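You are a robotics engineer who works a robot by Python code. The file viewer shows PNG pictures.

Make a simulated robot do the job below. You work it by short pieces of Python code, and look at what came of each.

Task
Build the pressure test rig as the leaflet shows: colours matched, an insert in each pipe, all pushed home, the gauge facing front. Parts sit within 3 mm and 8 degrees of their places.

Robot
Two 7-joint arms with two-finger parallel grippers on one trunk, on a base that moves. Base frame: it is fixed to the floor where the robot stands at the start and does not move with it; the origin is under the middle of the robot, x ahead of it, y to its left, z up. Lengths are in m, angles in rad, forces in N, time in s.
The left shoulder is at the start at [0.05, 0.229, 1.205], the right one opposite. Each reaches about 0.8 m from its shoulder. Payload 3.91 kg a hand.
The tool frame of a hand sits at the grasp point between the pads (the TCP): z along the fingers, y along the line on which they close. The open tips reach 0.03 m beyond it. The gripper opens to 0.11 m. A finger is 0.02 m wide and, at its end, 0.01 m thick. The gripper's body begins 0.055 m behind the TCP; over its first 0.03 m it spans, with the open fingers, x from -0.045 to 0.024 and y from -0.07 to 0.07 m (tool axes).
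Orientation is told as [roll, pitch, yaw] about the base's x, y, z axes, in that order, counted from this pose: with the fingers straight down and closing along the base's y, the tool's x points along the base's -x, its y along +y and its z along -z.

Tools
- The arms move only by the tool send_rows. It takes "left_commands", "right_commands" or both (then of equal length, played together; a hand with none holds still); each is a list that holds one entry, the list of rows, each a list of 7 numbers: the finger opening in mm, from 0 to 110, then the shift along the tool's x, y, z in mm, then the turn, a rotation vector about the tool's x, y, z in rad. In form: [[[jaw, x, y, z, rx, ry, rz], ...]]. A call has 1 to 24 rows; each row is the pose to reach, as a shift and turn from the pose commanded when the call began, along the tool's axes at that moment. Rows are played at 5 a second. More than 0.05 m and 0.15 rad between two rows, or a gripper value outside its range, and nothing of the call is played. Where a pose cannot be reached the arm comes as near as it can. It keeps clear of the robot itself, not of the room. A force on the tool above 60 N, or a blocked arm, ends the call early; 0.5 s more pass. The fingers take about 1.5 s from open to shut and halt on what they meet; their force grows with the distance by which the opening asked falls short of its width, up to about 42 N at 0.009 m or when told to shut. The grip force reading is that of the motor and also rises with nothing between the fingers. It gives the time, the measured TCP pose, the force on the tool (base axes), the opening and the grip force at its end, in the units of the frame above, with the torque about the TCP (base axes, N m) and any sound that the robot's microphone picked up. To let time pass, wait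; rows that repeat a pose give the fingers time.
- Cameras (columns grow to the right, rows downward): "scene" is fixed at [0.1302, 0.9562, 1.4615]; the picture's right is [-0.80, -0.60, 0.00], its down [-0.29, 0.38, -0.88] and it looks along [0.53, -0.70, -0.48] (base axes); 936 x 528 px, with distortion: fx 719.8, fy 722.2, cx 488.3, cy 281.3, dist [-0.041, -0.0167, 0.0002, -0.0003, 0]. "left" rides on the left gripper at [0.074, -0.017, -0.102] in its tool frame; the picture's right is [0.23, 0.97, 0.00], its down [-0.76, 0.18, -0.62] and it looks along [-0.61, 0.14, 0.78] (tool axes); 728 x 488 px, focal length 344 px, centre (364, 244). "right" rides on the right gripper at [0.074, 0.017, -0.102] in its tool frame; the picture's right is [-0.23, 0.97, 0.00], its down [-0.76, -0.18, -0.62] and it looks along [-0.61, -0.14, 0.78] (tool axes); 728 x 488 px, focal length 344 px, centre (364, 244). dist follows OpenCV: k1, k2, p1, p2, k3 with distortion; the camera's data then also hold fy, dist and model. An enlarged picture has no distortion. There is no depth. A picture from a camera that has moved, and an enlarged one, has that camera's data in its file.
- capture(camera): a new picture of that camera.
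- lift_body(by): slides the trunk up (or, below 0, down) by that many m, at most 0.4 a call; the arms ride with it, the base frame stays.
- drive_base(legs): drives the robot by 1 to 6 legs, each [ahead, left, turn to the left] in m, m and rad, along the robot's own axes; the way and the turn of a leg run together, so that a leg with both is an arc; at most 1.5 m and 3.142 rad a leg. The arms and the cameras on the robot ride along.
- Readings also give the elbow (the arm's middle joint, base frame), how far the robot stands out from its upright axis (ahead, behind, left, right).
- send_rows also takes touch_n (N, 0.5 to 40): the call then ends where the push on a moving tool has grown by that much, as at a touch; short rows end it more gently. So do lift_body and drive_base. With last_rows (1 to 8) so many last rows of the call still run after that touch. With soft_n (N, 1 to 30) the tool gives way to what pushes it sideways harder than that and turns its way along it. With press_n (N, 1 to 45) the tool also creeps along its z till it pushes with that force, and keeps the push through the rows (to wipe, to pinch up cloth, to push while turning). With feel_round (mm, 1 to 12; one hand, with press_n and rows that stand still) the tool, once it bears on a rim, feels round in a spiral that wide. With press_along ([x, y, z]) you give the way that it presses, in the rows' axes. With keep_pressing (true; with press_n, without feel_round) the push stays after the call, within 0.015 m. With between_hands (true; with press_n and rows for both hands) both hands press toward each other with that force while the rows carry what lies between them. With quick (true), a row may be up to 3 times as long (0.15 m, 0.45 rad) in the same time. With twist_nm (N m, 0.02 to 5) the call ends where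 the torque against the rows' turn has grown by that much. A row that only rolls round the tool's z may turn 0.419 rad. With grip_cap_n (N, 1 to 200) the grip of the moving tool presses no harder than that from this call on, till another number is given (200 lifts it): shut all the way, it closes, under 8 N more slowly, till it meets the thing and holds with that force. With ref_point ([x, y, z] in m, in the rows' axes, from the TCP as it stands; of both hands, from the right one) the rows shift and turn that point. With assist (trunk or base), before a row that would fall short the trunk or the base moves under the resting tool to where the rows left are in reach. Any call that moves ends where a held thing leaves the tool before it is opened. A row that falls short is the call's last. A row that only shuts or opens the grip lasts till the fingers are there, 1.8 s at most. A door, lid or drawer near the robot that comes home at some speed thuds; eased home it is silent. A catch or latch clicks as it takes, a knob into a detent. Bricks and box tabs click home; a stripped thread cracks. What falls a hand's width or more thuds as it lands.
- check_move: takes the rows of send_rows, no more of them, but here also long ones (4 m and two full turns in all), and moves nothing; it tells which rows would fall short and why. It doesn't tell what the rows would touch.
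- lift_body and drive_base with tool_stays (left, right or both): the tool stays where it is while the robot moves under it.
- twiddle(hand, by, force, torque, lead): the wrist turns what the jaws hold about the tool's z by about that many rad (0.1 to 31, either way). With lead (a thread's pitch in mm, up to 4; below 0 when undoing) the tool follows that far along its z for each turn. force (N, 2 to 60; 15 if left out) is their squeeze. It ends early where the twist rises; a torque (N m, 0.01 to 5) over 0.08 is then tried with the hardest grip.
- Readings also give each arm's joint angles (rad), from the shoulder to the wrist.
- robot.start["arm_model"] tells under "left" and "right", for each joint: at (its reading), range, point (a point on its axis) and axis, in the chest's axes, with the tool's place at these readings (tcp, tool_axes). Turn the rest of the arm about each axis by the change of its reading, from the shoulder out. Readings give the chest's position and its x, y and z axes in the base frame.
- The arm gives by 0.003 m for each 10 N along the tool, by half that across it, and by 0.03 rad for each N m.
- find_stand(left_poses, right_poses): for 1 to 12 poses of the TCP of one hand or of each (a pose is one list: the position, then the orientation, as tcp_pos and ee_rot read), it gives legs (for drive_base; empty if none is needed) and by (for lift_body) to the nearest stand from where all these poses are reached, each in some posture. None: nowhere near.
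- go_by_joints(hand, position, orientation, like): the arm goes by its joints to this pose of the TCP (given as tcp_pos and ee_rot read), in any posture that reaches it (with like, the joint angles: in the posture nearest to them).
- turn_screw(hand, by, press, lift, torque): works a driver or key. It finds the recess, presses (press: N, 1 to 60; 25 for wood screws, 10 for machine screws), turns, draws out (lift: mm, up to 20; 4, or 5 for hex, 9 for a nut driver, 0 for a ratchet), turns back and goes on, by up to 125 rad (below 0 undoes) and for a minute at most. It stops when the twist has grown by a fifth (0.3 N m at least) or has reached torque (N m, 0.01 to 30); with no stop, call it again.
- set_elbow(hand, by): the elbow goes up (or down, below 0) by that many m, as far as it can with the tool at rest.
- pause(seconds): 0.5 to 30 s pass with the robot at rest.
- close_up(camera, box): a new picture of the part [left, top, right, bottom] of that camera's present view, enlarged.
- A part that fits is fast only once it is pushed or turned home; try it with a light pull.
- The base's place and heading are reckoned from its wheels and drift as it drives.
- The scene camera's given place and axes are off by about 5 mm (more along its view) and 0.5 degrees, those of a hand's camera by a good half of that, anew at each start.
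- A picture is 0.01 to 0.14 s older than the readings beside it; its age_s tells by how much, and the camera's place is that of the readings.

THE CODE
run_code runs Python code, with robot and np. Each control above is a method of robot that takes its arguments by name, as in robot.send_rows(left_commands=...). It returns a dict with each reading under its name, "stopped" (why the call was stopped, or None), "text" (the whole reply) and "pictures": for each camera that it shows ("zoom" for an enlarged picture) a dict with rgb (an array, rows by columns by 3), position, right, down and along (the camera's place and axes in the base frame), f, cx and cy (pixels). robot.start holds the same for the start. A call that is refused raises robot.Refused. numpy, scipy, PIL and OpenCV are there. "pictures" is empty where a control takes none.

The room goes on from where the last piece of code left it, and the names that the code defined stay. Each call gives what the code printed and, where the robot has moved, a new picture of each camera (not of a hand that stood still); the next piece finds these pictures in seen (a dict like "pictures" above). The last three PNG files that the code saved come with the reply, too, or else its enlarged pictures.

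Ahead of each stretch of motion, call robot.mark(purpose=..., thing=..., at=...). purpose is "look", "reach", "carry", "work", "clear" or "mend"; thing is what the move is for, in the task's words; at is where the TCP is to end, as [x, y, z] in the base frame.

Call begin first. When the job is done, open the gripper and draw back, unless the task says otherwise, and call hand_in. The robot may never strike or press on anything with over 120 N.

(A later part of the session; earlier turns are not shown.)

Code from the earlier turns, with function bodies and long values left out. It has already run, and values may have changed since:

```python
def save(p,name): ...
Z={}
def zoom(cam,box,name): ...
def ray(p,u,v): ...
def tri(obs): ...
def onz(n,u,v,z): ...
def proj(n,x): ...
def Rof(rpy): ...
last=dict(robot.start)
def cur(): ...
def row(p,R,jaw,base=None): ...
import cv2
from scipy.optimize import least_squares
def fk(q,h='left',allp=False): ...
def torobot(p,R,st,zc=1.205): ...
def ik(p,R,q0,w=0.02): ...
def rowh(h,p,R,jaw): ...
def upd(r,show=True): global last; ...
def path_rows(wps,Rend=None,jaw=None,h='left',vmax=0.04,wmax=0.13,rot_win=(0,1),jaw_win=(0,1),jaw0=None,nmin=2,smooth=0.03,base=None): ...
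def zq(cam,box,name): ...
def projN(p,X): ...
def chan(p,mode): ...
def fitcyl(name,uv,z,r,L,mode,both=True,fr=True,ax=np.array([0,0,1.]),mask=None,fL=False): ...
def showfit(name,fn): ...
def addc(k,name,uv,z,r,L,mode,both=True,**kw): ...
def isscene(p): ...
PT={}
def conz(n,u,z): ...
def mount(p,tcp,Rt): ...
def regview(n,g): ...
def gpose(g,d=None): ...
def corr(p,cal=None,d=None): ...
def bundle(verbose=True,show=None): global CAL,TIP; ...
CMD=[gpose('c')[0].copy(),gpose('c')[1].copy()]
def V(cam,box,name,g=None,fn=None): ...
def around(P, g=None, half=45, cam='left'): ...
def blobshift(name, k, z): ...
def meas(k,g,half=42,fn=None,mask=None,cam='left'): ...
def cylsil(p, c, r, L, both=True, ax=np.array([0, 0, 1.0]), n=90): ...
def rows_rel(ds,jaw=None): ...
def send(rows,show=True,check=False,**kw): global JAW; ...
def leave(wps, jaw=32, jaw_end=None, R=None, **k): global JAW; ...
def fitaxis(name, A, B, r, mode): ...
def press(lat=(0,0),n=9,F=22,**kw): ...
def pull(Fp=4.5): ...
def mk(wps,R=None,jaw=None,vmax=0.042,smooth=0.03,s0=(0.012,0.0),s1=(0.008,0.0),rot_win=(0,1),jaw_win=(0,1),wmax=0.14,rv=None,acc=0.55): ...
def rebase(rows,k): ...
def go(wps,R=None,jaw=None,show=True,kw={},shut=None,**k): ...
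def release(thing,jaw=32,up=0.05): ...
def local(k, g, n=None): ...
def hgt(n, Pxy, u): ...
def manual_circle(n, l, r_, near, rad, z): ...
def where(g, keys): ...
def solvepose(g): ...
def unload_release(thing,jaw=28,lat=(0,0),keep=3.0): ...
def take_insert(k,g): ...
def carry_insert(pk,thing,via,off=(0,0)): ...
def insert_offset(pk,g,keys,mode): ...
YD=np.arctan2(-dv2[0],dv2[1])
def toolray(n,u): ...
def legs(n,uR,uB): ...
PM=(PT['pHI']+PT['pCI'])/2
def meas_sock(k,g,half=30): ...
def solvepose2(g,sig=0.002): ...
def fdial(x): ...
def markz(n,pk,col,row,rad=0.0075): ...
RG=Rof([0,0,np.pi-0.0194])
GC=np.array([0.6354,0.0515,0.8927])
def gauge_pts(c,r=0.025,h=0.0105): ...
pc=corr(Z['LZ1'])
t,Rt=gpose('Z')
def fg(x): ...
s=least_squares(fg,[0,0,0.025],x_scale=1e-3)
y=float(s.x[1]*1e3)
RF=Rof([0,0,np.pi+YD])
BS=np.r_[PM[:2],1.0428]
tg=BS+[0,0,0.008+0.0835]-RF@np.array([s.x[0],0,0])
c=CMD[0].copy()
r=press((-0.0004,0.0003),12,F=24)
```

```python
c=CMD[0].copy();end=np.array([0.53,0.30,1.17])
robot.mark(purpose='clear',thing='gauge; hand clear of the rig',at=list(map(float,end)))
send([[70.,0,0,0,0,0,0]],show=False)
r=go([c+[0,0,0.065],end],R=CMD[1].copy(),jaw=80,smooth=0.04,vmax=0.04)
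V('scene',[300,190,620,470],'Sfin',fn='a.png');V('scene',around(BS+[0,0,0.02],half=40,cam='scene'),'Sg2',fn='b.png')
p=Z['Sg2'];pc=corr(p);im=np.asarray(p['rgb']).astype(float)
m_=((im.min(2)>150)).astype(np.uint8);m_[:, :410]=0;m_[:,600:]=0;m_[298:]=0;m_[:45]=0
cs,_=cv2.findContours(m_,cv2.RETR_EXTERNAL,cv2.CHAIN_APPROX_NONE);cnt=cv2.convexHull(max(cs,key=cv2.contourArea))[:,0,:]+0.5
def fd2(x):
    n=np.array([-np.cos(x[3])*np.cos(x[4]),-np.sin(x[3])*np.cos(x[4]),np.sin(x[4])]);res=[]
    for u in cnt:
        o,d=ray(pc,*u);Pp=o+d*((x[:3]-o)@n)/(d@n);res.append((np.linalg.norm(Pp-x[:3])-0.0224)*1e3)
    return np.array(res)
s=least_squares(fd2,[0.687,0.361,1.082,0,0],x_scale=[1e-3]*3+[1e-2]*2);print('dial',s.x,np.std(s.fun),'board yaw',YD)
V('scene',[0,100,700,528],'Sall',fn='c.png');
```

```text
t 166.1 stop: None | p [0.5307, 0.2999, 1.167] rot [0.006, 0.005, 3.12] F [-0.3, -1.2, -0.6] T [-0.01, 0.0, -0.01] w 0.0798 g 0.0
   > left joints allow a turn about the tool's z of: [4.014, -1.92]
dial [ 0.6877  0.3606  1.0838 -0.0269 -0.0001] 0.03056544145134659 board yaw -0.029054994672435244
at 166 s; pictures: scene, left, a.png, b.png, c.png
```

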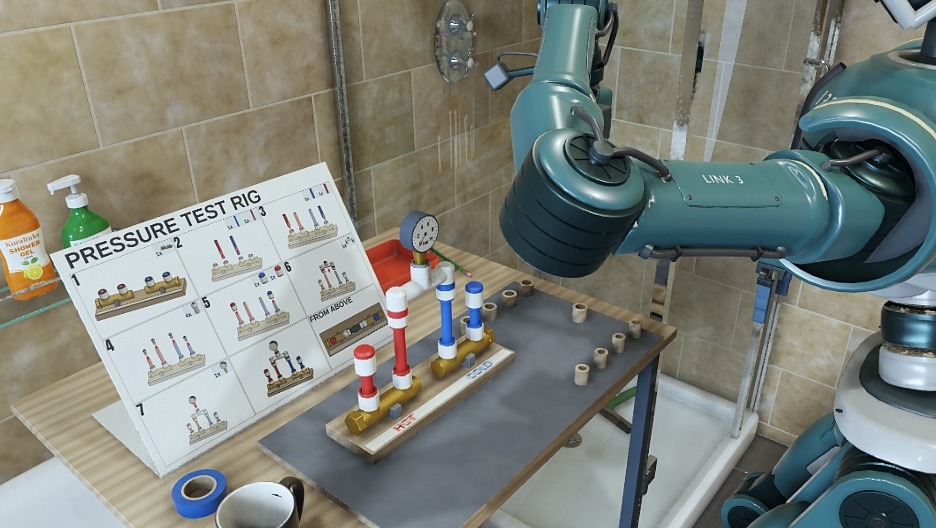

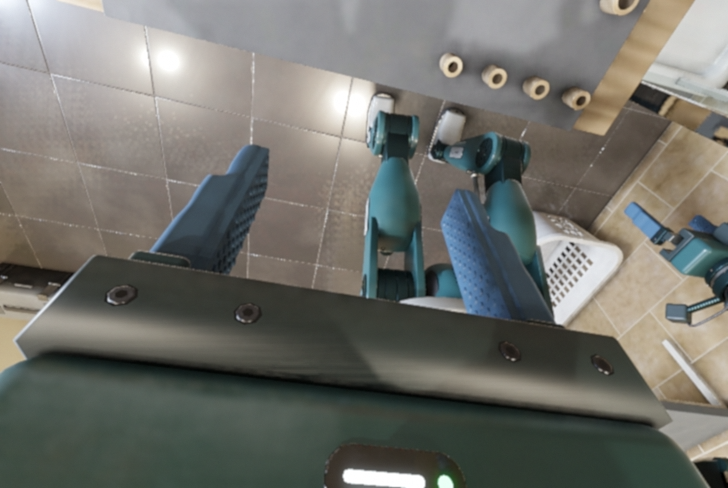

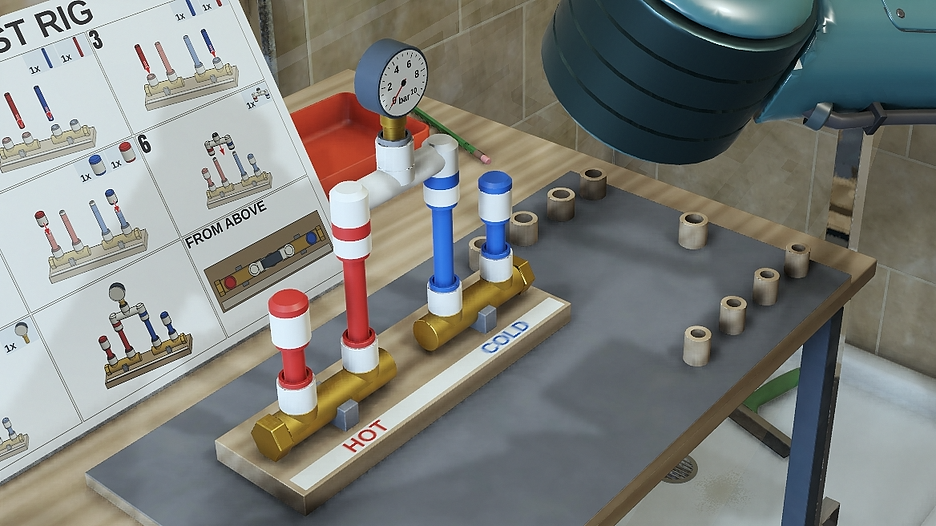

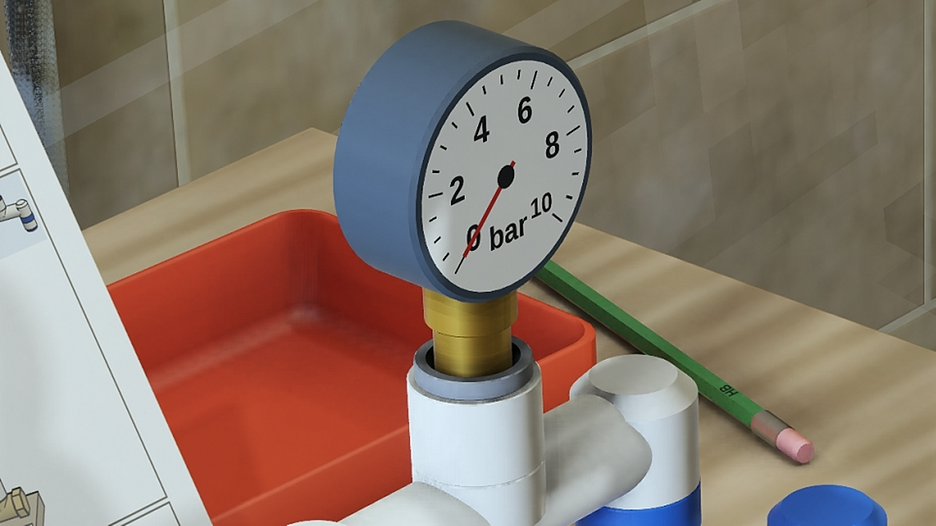

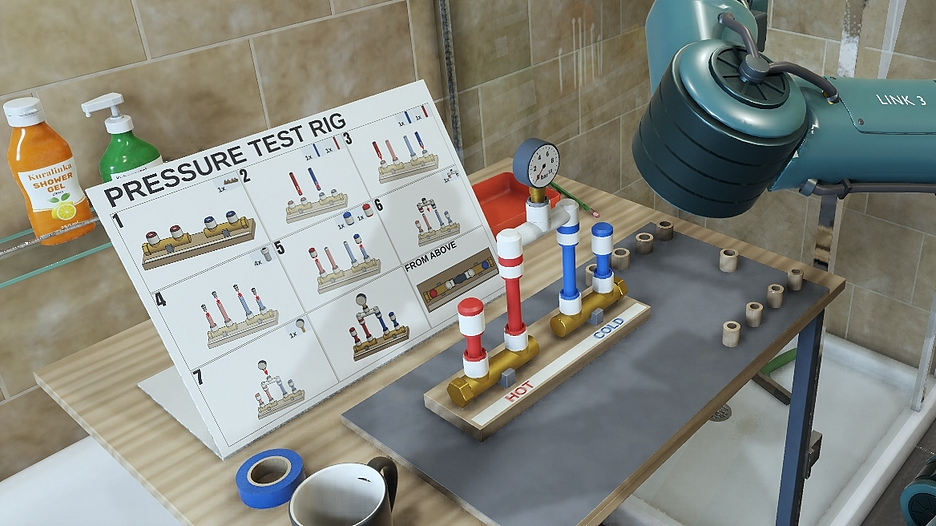

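Request:
hand_in()

```text
Handed in.
```

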